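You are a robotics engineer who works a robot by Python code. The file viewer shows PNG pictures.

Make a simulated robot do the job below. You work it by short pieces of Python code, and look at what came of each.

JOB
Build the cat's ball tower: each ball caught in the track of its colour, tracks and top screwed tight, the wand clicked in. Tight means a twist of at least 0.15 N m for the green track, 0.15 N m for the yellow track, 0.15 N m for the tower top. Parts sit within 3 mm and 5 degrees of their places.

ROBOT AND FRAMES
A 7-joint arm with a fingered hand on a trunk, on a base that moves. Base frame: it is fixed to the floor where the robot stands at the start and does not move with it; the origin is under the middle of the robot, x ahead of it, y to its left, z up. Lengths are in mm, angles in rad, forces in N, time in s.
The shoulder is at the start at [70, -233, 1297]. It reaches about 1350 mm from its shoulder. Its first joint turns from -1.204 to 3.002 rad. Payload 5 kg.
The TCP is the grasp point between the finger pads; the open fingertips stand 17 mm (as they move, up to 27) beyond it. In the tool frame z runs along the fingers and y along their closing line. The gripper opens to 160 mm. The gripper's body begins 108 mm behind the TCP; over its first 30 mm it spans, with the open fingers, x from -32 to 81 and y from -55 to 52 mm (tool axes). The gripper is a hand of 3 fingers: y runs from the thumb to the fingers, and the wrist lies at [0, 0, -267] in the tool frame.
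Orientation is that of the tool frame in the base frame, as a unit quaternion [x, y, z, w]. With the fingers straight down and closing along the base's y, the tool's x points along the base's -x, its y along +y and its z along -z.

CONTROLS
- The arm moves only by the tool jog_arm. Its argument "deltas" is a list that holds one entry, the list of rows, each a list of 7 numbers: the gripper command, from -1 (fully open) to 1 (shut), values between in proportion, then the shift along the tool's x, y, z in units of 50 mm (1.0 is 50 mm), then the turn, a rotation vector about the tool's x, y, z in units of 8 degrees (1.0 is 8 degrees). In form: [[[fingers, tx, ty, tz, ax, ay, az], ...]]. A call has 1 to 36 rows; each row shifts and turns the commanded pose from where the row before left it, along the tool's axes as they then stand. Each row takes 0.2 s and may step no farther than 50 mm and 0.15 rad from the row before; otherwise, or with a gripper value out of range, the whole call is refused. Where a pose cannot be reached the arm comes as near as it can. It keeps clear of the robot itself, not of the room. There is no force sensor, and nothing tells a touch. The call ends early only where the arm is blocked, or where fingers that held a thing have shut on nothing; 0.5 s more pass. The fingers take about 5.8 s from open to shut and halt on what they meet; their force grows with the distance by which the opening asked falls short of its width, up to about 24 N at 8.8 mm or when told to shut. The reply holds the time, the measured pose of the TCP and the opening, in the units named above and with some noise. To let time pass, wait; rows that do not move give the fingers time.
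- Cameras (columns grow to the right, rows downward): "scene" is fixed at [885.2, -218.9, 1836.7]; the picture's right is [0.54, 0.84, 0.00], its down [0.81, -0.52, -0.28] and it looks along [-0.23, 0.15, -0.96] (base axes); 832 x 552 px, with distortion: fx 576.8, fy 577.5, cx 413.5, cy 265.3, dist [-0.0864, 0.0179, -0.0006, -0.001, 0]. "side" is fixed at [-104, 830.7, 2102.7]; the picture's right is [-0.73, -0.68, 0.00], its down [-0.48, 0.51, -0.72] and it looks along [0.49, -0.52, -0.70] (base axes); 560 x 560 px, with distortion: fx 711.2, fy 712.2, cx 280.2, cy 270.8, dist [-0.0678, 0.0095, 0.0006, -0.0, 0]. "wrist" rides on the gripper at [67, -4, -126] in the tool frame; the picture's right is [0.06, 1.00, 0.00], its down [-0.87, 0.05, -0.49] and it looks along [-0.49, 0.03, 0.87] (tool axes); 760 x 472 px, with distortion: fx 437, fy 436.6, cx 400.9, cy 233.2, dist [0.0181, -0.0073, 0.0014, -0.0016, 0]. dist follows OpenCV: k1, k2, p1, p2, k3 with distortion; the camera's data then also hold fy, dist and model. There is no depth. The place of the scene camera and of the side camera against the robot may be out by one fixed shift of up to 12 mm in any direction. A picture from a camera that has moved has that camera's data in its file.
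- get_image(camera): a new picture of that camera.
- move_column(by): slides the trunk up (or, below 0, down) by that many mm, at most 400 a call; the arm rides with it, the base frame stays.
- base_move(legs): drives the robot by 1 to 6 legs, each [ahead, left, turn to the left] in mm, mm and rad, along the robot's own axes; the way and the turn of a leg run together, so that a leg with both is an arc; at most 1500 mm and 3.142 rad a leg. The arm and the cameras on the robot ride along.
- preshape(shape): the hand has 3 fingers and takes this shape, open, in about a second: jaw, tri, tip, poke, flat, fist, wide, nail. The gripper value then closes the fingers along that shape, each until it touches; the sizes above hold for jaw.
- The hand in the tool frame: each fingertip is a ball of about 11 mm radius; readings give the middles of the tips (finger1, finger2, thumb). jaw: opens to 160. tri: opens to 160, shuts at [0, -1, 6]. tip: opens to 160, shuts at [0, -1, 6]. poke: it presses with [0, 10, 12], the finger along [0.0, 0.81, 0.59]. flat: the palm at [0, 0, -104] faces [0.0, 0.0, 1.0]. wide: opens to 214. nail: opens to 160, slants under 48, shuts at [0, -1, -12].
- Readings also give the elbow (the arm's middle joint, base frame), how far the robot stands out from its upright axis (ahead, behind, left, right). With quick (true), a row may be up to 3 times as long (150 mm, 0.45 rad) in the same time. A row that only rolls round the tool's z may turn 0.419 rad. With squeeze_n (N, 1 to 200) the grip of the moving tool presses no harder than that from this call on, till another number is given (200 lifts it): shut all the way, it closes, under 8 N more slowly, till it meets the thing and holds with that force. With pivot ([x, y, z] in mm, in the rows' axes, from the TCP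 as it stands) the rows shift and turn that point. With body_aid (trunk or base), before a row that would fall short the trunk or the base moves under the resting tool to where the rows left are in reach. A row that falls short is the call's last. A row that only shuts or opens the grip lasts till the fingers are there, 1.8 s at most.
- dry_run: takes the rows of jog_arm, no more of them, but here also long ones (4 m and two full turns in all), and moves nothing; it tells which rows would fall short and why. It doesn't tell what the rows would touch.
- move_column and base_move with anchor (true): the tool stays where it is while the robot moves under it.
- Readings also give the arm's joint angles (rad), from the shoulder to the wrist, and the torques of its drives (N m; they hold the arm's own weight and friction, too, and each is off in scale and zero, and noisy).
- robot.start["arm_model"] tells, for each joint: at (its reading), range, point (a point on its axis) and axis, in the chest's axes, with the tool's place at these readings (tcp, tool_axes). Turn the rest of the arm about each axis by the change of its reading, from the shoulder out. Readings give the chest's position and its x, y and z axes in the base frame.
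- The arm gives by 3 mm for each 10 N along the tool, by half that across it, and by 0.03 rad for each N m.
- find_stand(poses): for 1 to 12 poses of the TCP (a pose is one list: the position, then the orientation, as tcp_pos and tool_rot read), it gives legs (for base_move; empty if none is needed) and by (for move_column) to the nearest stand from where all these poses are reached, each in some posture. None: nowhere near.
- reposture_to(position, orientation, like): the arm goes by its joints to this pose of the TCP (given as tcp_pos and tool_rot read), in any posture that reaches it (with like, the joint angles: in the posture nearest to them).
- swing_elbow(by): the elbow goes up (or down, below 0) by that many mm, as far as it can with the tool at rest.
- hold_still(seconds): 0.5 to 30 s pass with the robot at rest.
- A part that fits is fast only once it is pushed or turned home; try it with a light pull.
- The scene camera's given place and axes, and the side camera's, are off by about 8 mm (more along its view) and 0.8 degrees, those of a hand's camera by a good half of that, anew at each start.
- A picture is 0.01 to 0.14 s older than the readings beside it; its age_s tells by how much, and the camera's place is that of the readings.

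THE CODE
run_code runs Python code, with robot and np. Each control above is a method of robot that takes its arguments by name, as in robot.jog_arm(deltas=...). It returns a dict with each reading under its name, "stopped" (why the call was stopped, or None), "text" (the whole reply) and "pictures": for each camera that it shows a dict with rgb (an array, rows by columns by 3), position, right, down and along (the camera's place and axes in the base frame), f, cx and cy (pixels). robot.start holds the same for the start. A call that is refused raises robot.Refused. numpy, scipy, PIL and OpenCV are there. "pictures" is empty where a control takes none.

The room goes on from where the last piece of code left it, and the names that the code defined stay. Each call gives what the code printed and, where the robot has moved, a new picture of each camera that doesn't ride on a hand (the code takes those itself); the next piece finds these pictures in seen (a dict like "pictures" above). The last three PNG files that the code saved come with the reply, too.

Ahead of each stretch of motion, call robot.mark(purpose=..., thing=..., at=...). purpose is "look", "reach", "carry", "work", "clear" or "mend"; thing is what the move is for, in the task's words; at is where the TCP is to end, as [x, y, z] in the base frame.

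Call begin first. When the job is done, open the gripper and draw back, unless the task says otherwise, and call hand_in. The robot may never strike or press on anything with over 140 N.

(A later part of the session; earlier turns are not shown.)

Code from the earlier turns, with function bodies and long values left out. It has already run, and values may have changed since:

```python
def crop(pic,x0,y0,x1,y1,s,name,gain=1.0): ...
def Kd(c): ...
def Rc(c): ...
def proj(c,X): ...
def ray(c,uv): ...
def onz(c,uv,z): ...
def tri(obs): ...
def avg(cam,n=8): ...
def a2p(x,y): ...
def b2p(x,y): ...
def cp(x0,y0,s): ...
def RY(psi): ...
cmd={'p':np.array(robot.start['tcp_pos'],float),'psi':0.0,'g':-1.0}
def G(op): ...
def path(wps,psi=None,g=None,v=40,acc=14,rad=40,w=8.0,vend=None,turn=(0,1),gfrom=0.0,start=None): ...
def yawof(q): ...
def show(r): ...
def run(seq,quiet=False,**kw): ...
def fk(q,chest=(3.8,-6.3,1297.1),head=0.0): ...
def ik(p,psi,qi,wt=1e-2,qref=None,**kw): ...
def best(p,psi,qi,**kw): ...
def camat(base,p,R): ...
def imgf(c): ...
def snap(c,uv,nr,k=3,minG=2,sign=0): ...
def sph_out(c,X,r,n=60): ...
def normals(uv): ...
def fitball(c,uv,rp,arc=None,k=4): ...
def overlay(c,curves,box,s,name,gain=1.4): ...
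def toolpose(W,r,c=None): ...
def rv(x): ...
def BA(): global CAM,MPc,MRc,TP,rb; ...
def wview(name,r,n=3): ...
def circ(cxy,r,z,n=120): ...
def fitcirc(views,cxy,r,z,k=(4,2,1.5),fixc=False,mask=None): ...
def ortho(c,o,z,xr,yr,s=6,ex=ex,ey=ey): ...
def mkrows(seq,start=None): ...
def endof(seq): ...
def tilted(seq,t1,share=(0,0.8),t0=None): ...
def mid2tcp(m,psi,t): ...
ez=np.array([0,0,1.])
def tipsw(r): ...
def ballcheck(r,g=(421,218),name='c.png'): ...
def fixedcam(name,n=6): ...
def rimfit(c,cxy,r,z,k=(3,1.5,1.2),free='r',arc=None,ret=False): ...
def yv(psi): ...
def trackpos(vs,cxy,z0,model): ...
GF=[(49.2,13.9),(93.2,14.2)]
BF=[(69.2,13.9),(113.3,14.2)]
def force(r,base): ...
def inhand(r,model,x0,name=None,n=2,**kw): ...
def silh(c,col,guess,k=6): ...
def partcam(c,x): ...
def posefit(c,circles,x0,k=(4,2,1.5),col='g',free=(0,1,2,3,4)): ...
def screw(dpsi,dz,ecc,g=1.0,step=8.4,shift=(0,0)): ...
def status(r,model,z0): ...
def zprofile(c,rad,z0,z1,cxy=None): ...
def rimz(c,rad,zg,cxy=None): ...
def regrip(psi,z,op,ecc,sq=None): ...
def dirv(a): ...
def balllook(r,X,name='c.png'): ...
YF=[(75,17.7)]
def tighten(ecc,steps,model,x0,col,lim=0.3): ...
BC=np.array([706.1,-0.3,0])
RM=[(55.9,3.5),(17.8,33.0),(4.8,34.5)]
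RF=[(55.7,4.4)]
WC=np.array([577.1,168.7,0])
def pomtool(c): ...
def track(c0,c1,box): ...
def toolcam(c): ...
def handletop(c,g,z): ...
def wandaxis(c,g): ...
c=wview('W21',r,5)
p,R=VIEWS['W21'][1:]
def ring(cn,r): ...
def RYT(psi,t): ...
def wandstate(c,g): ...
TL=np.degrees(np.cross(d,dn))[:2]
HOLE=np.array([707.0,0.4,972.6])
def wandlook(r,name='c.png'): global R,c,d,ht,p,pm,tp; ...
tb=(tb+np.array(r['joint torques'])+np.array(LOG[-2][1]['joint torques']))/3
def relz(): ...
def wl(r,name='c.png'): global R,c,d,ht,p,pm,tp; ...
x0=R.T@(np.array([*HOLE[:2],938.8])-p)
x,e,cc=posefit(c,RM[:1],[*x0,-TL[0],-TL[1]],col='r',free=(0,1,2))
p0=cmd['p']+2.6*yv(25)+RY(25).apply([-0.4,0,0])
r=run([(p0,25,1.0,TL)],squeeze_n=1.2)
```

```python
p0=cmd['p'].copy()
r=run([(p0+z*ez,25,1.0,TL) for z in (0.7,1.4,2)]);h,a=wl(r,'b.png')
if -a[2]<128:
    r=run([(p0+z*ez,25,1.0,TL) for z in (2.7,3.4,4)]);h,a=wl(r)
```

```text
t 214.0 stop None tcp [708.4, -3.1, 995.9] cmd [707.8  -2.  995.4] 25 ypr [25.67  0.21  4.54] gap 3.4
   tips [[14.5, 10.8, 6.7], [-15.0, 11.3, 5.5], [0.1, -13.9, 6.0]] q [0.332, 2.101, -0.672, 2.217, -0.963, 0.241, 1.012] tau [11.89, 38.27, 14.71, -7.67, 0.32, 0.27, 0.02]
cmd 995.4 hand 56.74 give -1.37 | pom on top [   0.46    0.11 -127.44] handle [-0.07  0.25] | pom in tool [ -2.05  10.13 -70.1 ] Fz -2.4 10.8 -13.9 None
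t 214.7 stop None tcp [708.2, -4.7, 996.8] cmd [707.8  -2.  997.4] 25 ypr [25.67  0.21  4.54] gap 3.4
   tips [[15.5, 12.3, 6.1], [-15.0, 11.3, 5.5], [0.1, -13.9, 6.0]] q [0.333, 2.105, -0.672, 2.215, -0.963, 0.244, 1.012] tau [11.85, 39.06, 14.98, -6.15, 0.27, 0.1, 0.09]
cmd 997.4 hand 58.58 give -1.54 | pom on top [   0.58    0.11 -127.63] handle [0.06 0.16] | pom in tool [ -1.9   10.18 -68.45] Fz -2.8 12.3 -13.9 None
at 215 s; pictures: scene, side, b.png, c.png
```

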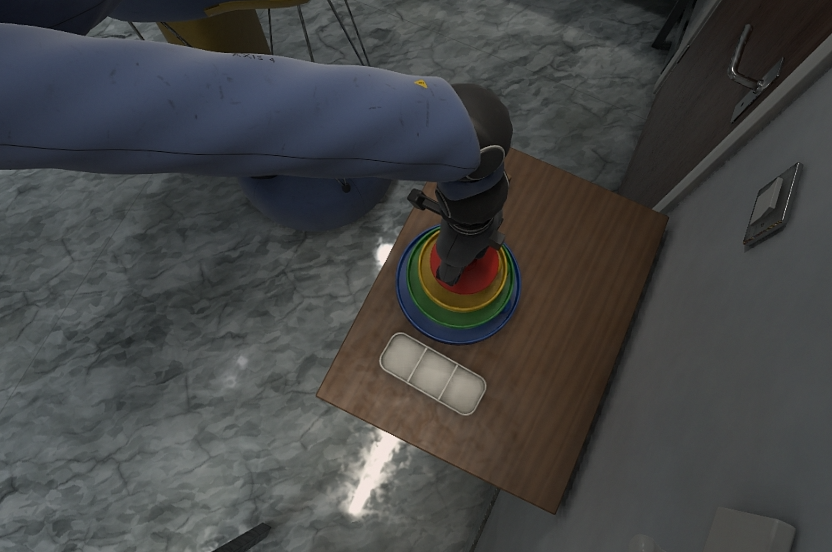

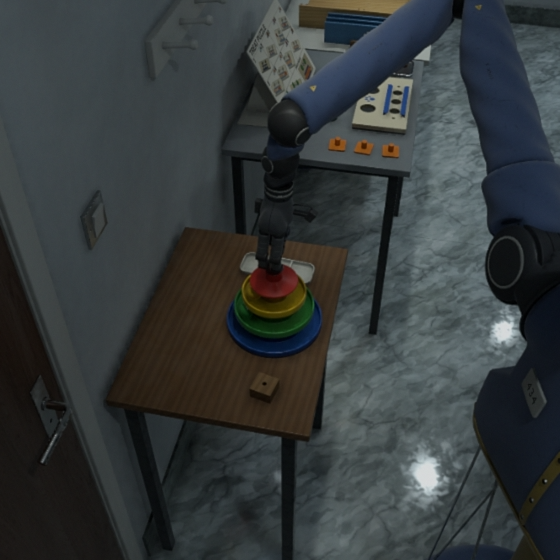

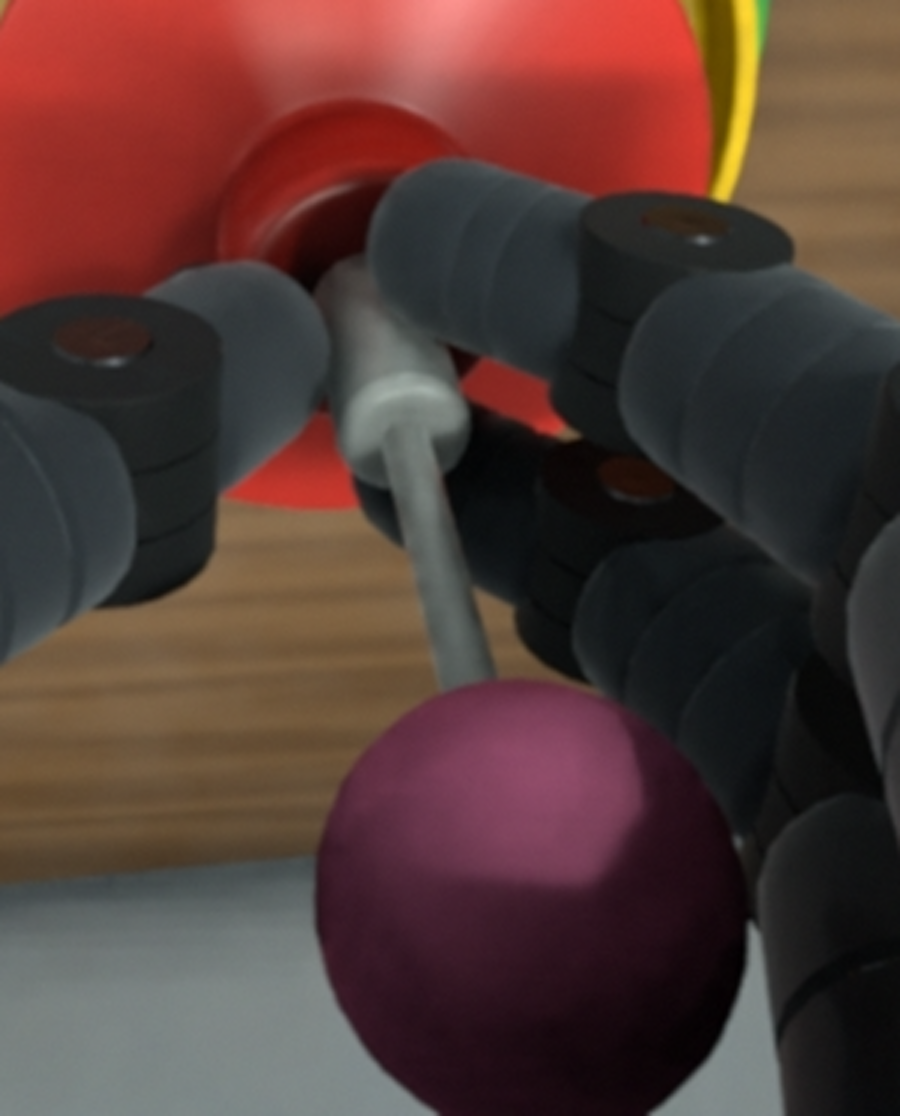

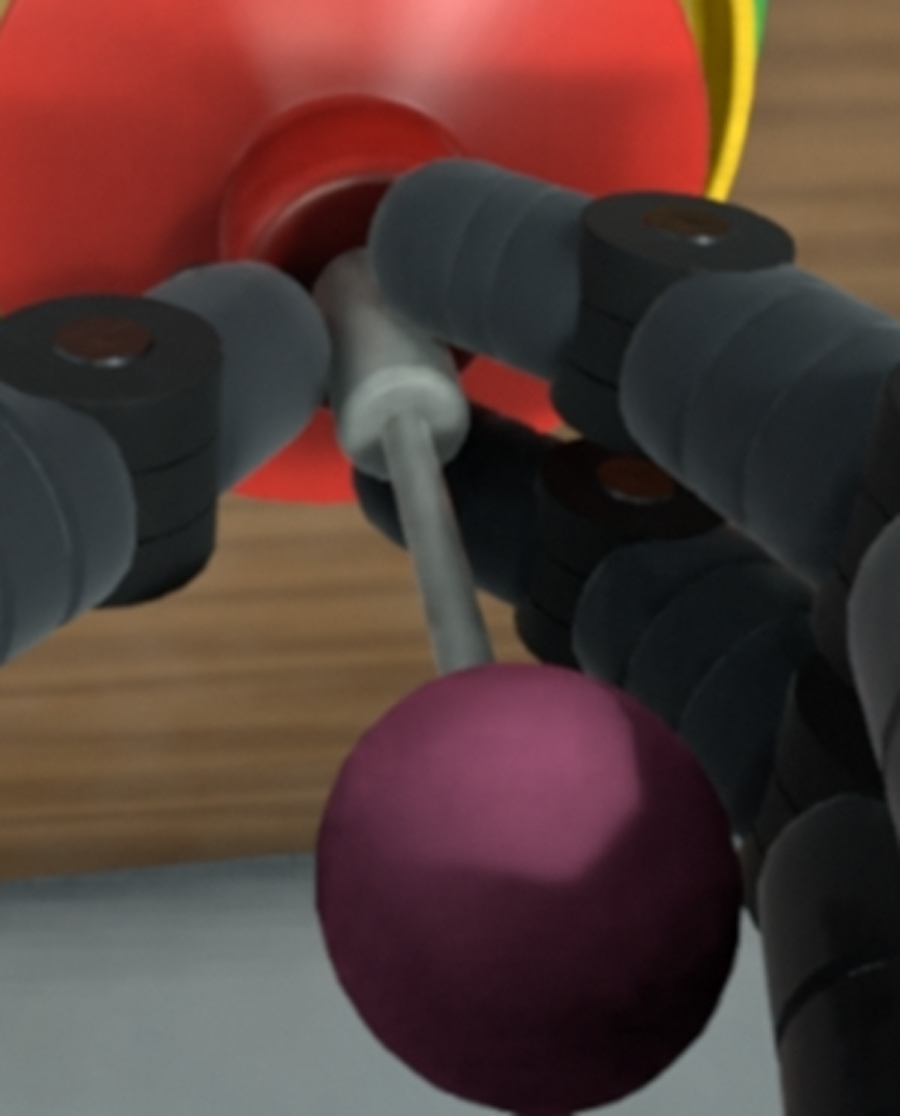

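```python
robot.mark(purpose='clear',thing='wand',at=[670,-150,1150])
p0=cmd['p'].copy()
r=run([(p0,25,G(60),TL)],squeeze_n=200)
p1=p0+2*yv(25)
seq=path([p1+30*ez,[p1[0],p1[1],1150],[670,-150,1150]],g=G(110),v=22,acc=5,rad=32)
seq=[(s_[0],s_[1],s_[2],TL*float(np.clip(1-(p1[1]-s_[0][1])/120,0,1))) for s_ in seq]
t=robot.dry_run(deltas=[mkrows(seq)])['text'];assert t.startswith('every') and r['finger_gap']>25,t
r=run(seq)
fixedcam('S9',8);fixedcam('D9',8);c=wview('W30',r)
print(trackpos(['S9','D9'],BC,800,BF[1:]),trackpos(['S9','D9'],BC,846,GF[1:]),trackpos(['S9','D9'],BC,892.5,YF),trackpos(['S9','D9'],BC,938,RF),sep='\n')
overlay(CAM['S9'],[],(370,150,550,425),5,'a.png',1.7);overlay(CAM['D9'],[],(215,225,340,410),7,'b.png',2.2);overlay(c,[],(300,0,760,400),3,'c.png',1.6)
```

```text
t 215.7 stop None tcp [708.1, -3.6, 998.0] cmd [707.8  -2.  997.4] 25 ypr [25.67  0.21  4.54] gap 59.7
   tips [[15.0, 39.9, 6.0], [-15.7, 39.4, 6.5], [0.6, -41.5, 4.8]] q [0.333, 2.105, -0.67, 2.215, -0.963, 0.246, 1.011] tau [10.07, 36.91, 13.67, -5.59, 0.17, 0.33, 0.15]
t 219.9 stop None tcp [672.1, -150.1, 1151.4] cmd [ 670. -150. 1150.] 25.0 ypr [25.54 -0.11  0.03] gap 105.3
   tips [[14.9, 65.2, 6.6], [-14.8, 64.8, 5.7], [-0.1, -66.8, 4.4]] q [0.646, 2.396, -0.782, 2.248, -1.18, 0.497, 0.77] tau [-4.7, 28.96, 14.92, -9.37, -0.22, 0.38, -0.08]
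W30 pose-cmd [ 2.21 -0.7   1.22]
[[706.92  -1.14 798.36 112.57   0.3 ]]
[[706.76  -0.89 844.99  92.33   0.25]]
[[705.67   0.29 892.89  74.72   0.12]]
[[705.41   0.6  939.63  55.51   0.17]]
at 220 s; pictures: scene, side, a.png, b.png, c.png
```

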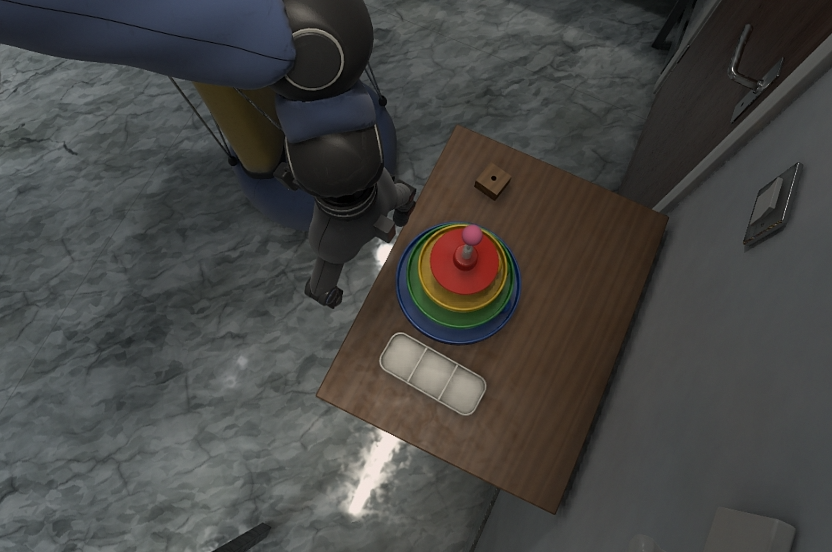

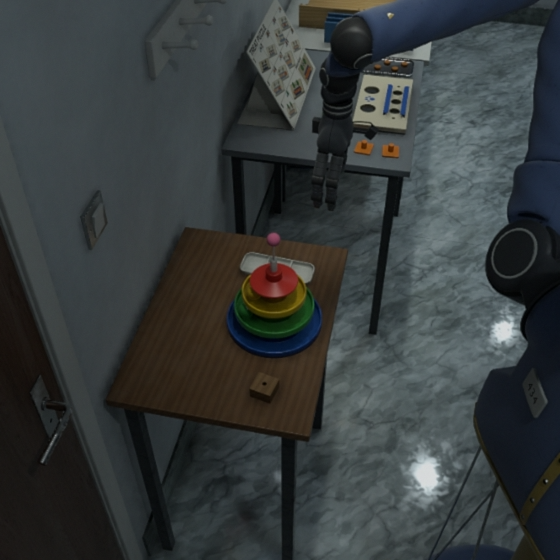

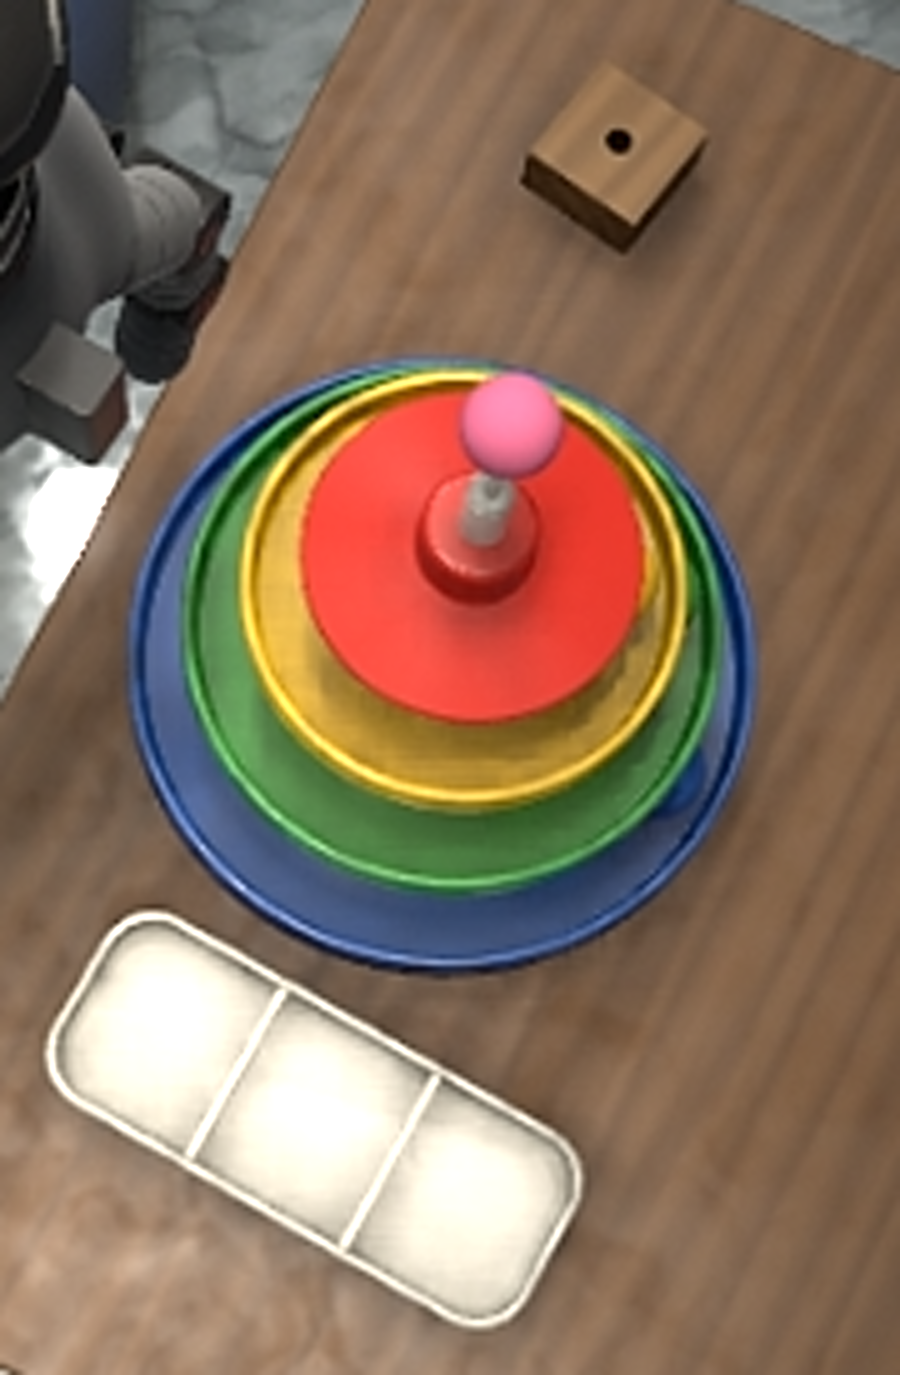

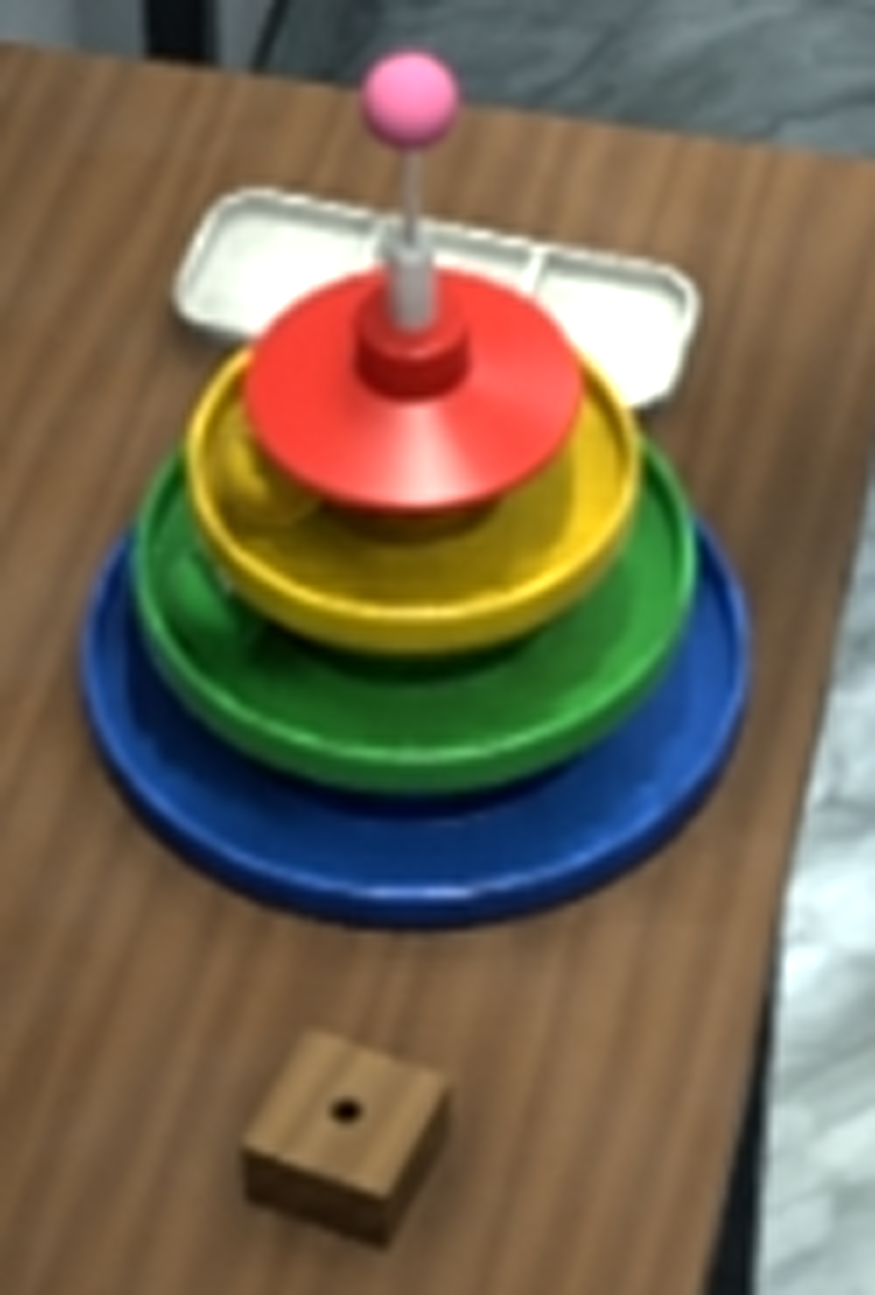

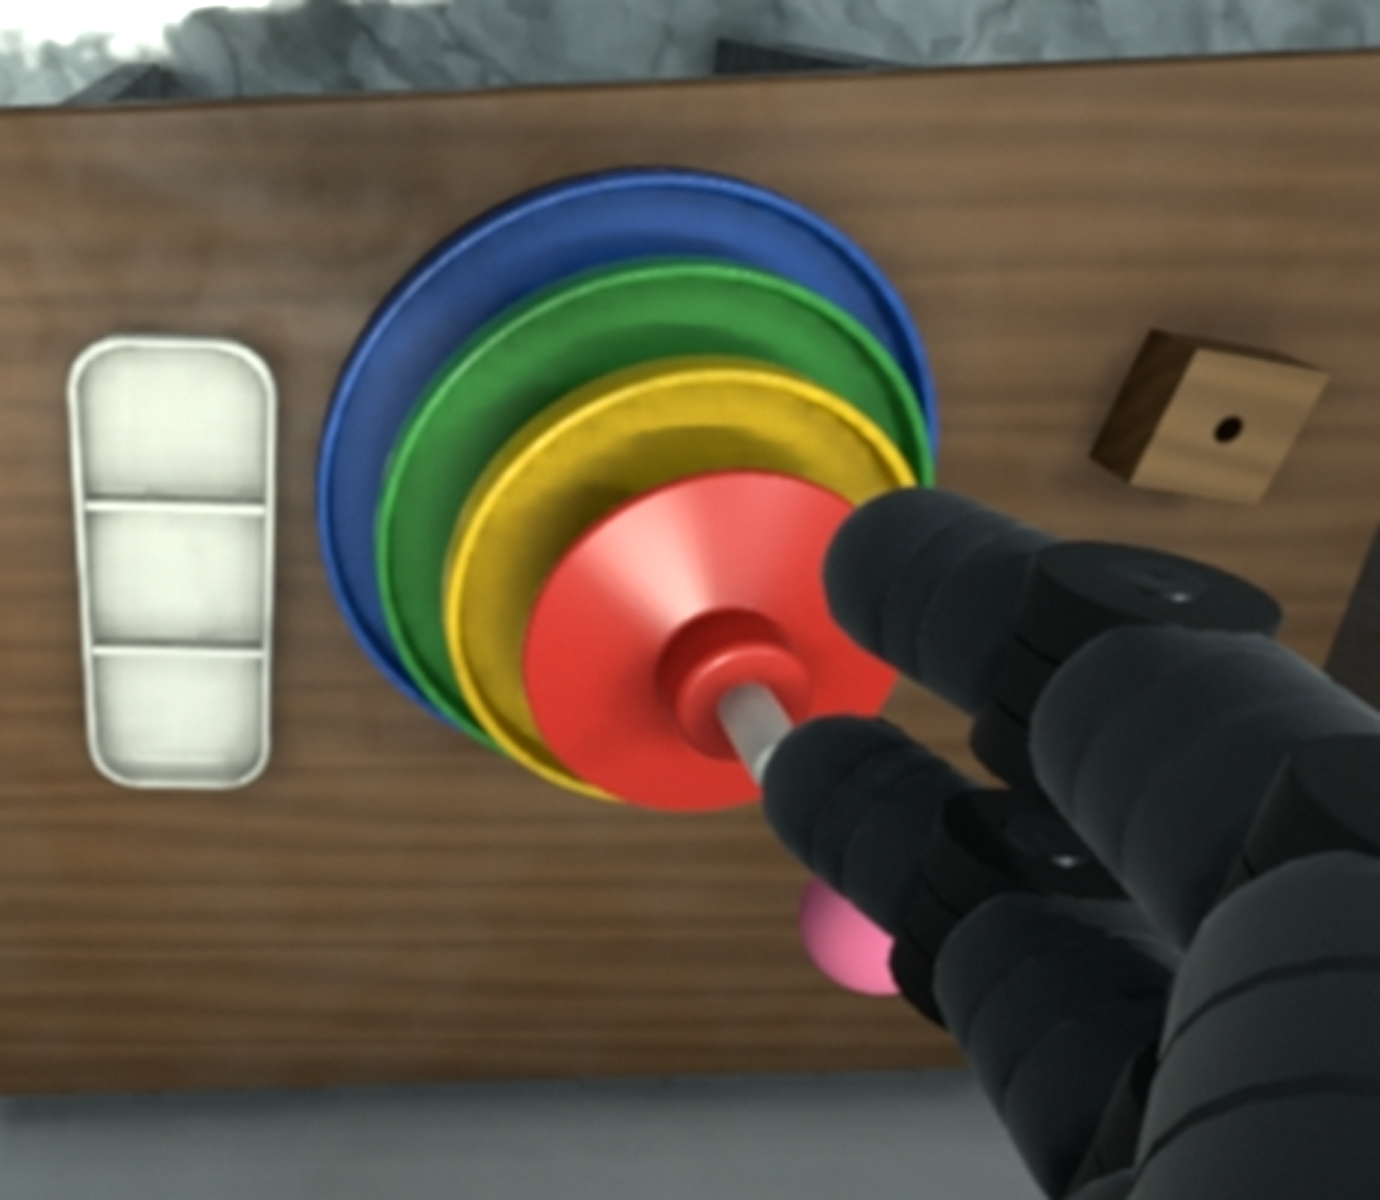

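Request:
hand_in()

```text
Handed in.
```

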